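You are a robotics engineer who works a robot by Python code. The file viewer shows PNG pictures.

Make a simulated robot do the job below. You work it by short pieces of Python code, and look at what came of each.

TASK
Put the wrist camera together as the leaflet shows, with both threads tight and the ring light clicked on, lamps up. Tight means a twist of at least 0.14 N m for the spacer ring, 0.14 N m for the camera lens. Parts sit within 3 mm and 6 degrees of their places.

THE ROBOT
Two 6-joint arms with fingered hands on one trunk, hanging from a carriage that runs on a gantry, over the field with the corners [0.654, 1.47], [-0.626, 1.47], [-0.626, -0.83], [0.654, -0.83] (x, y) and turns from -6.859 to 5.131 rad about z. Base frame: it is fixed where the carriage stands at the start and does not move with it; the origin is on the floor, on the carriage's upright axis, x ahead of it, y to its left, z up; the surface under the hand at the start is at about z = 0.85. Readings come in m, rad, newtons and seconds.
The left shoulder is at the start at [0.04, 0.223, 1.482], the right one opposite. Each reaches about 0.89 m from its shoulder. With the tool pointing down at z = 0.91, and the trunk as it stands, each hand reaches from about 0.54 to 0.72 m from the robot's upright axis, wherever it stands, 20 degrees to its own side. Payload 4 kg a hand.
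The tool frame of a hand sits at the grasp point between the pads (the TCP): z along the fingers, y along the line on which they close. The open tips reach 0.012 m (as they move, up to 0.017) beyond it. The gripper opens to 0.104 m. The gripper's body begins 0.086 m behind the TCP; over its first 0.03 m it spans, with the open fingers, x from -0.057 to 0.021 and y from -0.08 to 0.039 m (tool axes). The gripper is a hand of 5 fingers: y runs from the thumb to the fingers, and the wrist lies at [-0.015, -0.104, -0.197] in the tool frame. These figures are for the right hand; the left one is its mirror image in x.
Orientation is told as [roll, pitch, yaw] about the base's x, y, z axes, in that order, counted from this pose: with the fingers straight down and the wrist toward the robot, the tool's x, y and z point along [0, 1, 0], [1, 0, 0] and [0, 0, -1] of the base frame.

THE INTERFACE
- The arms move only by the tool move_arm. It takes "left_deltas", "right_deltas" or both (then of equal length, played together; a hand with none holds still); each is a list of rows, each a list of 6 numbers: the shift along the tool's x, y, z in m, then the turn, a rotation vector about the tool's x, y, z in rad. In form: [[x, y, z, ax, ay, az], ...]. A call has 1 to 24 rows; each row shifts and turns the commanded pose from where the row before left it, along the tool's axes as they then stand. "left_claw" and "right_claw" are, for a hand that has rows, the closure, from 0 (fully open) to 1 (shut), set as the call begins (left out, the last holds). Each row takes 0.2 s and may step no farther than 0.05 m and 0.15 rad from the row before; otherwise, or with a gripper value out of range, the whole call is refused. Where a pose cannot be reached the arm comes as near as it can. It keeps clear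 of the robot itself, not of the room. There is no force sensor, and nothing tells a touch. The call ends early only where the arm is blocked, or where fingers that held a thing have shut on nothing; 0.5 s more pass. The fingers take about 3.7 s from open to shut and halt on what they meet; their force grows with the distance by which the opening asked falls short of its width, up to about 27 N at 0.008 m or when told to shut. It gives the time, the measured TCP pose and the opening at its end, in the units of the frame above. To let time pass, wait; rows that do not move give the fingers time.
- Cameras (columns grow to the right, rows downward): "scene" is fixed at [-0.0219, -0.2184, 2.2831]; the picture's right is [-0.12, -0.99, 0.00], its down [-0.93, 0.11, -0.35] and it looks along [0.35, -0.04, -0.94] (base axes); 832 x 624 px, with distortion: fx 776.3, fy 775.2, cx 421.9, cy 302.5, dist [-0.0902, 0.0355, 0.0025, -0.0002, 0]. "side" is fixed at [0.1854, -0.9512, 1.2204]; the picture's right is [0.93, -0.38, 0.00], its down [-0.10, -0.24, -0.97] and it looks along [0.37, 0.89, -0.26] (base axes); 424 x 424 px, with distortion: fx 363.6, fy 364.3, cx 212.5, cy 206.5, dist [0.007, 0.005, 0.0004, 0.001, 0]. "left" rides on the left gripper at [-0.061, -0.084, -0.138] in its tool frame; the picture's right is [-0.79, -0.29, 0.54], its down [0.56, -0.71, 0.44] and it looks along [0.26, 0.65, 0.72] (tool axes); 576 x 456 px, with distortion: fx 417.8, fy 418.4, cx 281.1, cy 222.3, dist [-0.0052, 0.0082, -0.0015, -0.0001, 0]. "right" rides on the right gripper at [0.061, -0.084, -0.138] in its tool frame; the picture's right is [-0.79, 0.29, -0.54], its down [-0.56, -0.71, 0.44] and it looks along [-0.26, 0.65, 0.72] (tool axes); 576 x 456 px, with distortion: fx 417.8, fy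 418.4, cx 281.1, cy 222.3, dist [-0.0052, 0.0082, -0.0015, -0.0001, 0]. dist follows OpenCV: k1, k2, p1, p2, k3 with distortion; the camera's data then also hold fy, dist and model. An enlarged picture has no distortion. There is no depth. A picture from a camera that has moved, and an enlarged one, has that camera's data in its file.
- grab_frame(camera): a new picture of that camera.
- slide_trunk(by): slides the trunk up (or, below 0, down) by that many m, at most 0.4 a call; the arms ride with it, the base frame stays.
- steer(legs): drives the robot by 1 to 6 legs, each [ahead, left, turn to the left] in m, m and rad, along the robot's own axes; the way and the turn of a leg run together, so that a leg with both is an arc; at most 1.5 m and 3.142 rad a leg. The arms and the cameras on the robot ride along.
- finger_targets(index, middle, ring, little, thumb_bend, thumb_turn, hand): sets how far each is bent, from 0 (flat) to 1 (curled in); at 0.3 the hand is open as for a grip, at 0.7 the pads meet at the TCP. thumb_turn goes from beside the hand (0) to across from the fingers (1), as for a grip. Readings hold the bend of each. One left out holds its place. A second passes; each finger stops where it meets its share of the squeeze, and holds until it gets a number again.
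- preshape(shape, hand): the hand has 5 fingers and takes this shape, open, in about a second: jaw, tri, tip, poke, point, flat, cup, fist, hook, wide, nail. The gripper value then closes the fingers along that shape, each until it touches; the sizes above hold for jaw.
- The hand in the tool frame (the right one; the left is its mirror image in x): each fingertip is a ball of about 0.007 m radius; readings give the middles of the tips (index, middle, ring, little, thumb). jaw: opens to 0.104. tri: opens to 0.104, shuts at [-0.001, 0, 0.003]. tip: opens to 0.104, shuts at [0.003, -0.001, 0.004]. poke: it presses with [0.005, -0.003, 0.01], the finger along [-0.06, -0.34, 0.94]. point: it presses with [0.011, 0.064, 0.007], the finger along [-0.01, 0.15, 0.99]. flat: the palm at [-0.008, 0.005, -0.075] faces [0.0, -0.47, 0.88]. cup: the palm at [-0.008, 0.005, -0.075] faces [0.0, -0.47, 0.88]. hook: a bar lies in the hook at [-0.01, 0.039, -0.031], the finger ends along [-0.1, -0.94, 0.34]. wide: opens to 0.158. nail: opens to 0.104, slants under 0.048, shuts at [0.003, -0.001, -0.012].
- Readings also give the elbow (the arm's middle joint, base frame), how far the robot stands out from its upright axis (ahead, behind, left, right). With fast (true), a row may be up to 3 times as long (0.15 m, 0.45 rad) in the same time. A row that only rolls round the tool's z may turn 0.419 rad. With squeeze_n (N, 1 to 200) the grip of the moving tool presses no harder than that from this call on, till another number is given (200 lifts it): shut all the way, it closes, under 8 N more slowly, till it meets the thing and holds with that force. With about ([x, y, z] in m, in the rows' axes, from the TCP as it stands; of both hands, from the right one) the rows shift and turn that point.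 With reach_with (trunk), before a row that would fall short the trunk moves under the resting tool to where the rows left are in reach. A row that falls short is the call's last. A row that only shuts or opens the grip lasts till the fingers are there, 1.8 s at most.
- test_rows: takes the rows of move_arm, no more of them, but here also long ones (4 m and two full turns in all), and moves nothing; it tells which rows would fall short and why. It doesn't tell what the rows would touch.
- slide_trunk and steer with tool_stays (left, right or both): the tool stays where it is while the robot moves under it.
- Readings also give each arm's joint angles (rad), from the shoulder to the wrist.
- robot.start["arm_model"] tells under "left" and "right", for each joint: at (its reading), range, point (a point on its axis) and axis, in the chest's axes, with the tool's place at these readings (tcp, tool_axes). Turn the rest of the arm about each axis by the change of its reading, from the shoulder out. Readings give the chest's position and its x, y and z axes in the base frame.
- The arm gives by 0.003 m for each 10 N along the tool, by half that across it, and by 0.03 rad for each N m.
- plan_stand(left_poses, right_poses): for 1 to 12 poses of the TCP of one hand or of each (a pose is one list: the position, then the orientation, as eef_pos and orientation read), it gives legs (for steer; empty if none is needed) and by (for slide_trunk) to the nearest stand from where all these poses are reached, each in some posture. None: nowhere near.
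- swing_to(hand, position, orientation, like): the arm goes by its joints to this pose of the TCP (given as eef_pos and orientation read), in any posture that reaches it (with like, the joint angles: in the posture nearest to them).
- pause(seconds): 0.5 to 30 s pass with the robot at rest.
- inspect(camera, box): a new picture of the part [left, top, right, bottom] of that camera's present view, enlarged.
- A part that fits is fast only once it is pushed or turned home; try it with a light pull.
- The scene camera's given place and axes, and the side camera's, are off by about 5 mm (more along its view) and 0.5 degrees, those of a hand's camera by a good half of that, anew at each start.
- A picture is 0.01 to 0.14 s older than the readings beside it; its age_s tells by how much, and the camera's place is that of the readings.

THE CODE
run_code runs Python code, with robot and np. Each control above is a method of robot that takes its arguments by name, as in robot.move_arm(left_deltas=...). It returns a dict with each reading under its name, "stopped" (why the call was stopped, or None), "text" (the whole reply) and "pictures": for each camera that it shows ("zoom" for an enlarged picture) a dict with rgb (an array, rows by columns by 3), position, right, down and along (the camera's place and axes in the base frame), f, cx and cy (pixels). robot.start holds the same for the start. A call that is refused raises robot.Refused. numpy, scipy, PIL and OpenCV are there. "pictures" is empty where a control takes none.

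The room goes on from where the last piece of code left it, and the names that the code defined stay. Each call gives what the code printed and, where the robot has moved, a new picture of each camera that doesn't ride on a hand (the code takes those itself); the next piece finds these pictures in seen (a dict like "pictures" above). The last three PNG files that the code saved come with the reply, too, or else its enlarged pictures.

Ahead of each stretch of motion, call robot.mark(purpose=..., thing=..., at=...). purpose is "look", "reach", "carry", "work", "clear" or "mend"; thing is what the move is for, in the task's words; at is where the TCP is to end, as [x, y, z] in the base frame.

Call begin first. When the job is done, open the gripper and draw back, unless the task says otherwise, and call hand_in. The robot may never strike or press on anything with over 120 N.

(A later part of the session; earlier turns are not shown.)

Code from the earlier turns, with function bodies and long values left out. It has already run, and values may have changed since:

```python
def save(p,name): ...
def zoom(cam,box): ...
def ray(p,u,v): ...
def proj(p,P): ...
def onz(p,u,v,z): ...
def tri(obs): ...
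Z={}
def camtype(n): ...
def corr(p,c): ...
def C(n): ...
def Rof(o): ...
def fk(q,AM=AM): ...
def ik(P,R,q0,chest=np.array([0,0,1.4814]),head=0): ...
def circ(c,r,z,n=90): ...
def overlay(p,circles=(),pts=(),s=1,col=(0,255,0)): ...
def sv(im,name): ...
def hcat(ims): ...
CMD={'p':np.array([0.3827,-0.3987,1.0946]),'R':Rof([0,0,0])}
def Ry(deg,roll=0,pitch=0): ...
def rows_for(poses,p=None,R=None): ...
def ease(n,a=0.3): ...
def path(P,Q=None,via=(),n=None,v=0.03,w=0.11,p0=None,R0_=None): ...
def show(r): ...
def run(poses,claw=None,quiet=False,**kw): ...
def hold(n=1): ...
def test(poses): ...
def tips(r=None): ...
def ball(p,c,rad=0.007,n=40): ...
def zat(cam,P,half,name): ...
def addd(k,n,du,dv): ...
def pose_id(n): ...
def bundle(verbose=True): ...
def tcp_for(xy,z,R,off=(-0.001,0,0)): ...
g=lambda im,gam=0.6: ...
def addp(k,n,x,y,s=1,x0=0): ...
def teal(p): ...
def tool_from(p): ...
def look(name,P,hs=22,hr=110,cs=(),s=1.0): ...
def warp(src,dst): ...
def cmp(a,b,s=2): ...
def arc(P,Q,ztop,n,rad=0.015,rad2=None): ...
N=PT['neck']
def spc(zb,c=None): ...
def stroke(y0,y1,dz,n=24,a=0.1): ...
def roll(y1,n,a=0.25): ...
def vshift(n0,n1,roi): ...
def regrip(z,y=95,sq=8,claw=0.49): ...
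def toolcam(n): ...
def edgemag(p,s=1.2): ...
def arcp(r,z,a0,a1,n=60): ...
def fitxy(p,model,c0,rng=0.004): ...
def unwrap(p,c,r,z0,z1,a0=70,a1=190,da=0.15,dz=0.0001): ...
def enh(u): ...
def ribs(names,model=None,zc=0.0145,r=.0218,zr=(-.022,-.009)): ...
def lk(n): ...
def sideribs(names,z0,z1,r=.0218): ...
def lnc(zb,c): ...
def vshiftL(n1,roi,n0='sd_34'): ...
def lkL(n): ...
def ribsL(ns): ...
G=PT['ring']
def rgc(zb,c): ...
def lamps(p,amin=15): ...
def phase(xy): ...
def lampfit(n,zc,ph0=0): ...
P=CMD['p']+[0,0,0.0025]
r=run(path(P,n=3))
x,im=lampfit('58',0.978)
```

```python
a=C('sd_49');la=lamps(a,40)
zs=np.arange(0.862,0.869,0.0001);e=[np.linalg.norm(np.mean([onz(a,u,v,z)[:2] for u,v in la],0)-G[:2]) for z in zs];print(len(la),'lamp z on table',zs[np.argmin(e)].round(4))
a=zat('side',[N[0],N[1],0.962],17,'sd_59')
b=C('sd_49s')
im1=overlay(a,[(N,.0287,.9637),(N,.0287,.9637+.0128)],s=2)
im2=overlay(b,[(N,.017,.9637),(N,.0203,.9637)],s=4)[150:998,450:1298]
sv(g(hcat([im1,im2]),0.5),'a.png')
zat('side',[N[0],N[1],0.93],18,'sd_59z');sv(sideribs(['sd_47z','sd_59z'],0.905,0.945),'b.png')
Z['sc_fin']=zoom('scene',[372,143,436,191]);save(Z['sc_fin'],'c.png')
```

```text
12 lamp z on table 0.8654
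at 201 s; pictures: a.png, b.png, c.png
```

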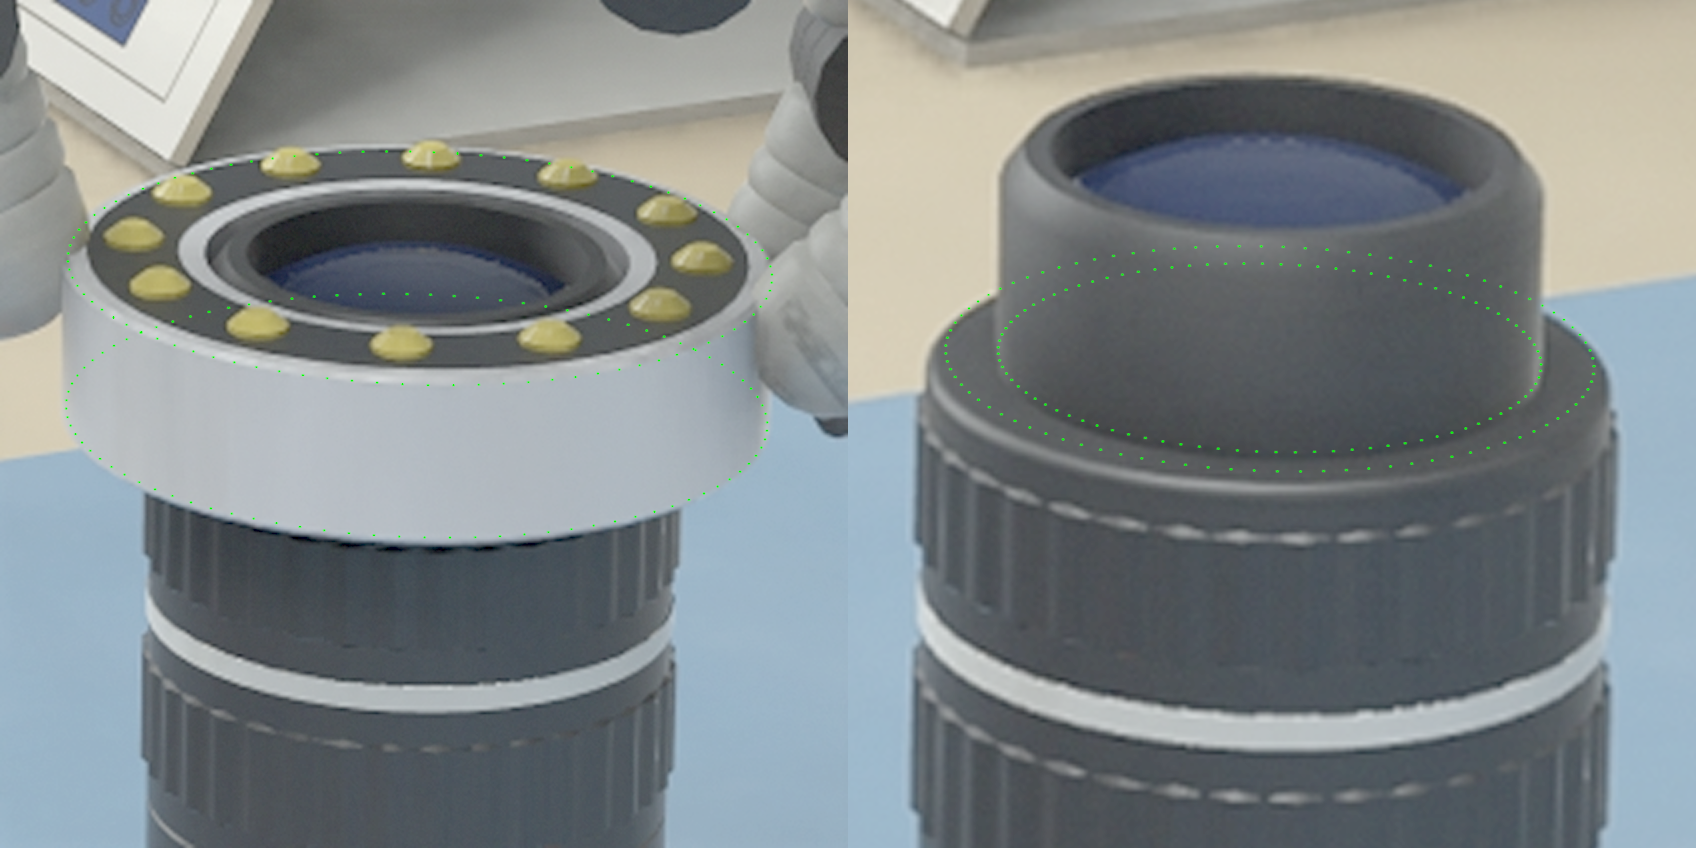

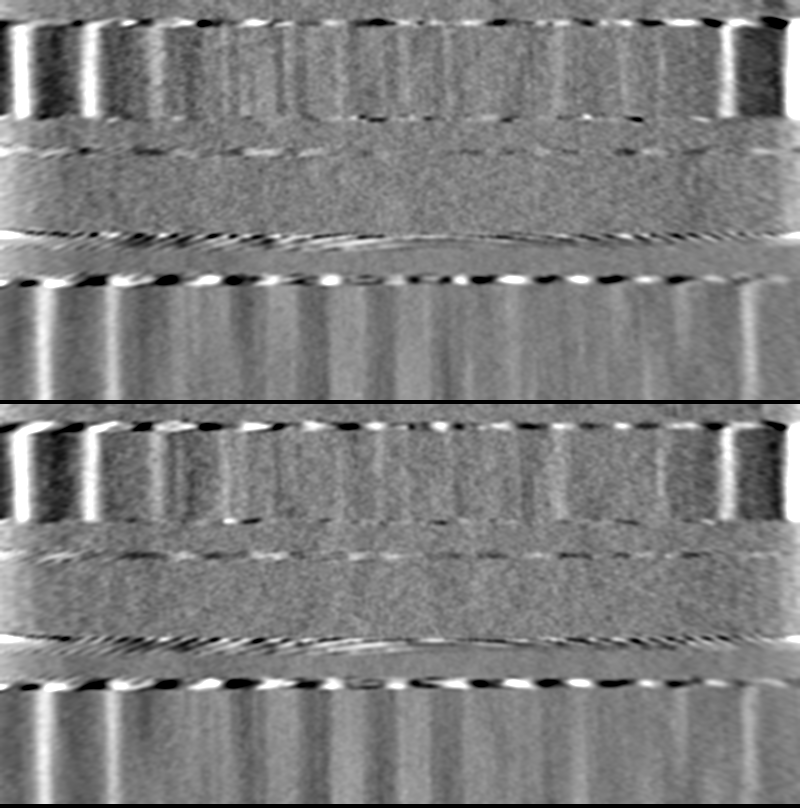

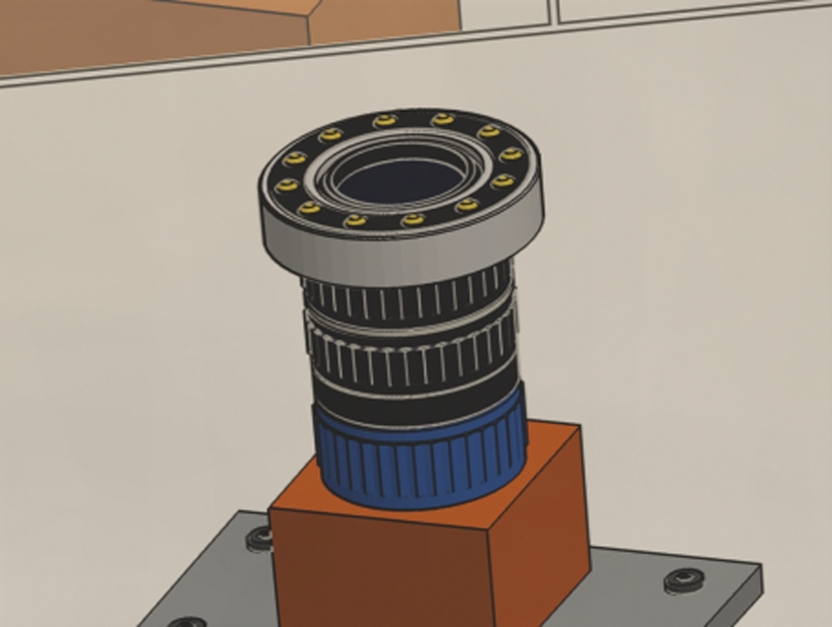

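```python
P=np.array([0.45,-0.43,1.08]);p0=CMD['p']
ps=path(P,Ry(-5),via=[[p0[0],p0[1],1.05],[p0[0],p0[1],1.08]],n=12)
t=robot.test_rows(right_deltas=rows_for(ps))['text'];print(t[:150]);assert t.startswith('every')
robot.mark(purpose='clear',thing='ring light',at=P.tolist())
r=run(hold(1)+ps,claw=0.0,squeeze_n=200)
a=zat('side',[N[0],N[1],0.92],48,'sd_60');c=zat('scene',[N[0],N[1],0.93],55,'sc_60')
a2=zat('side',[N[0],N[1],0.966],26,'sd_60b');la=lamps(a2,40);print(len(la),(np.mean([onz(a2,u,v,0.9781)[:2] for u,v in la],0)-N[:2]).round(4))
sv(hcat([overlay(a,s=1.5),overlay(c)]),'a.png');sv(cmp('sd_58','sd_60b',1.6),'b.png')
```

```text
every row is in reach
right fingertips at the last pose, as now bent (base frame): [[0.483, -0.424, 1.076], [0.482, -0.443, 1.076], [0.44, -0.455, 1.1
t 205.4 stop None pos [0.4505, -0.4292, 1.0807] ori [0.002, 0.002, -0.086] w 0.0981 | err mm [0.5 0.8 0.7] mrad [2. 2. 1.]
  tips [[0.0109, 0.0563, 0.0035], [-0.01, 0.0586, 0.0035], [-0.0261, -0.0067, -0.0552], [-0.0408, -0.0096, -0.0607], [-0.0004, -0.0586, 0.002]] bend [0.31, 0.3, 0.95, 0.96, 0.33, 0.98] chest [-0.0011, -0.0002, 1.4019]
12 [-0.0002 -0.    ]
at 207 s; pictures: scene, side, a.png, b.png
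```

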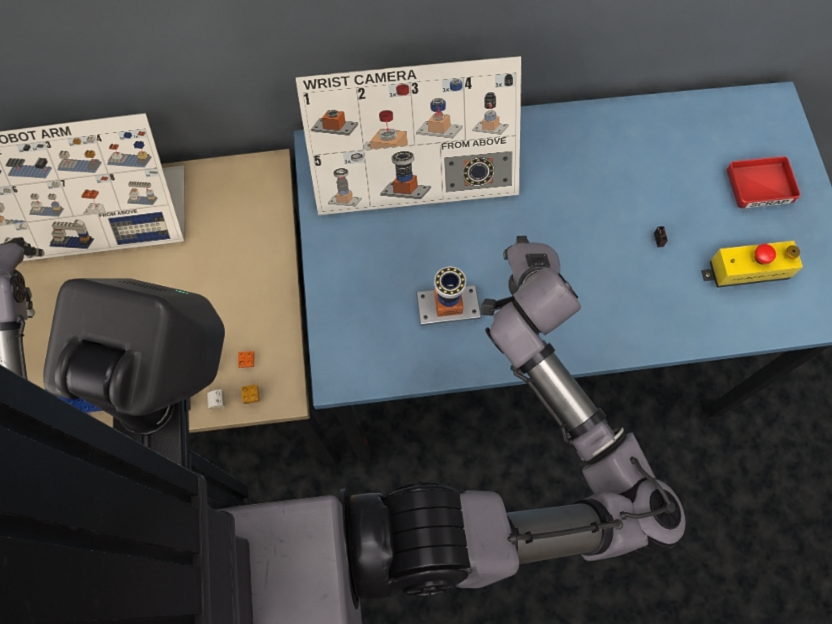

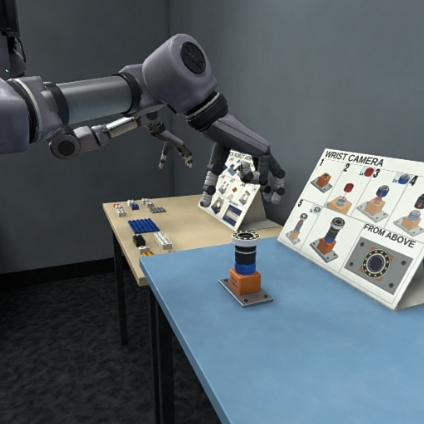

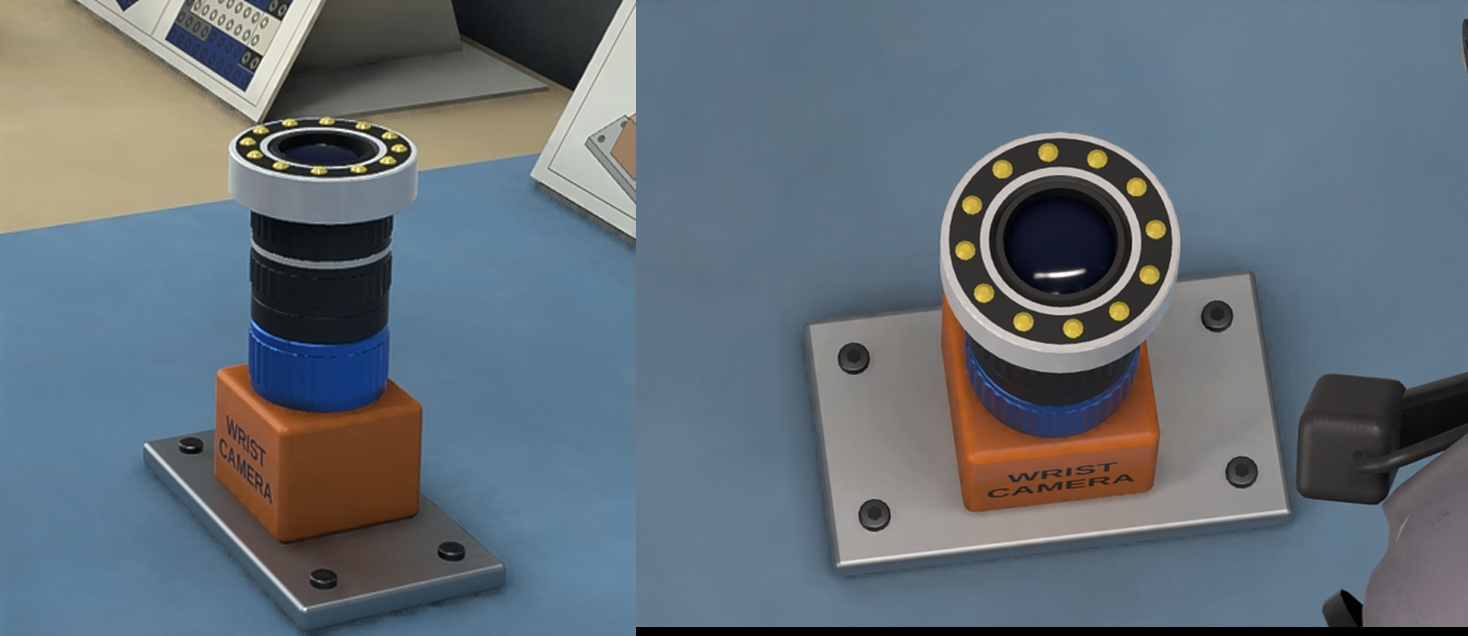

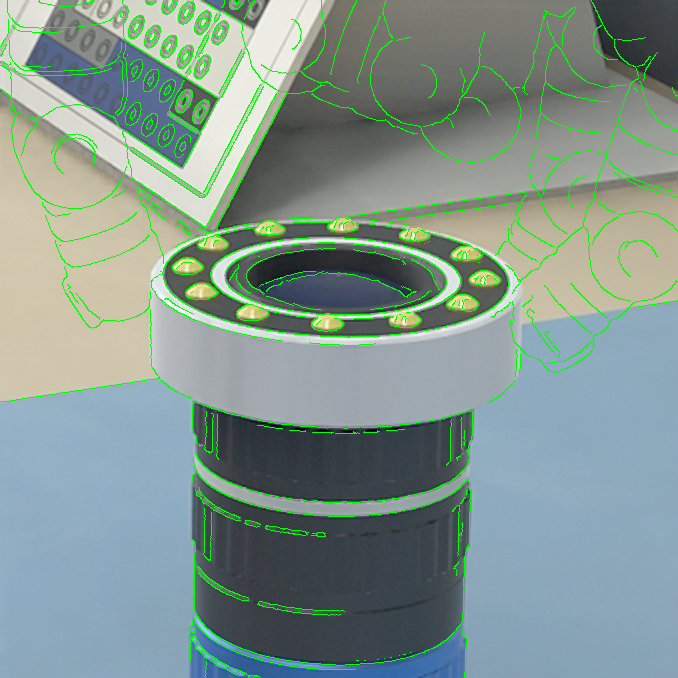

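Request:
hand_in()

```text
Handed in.
```

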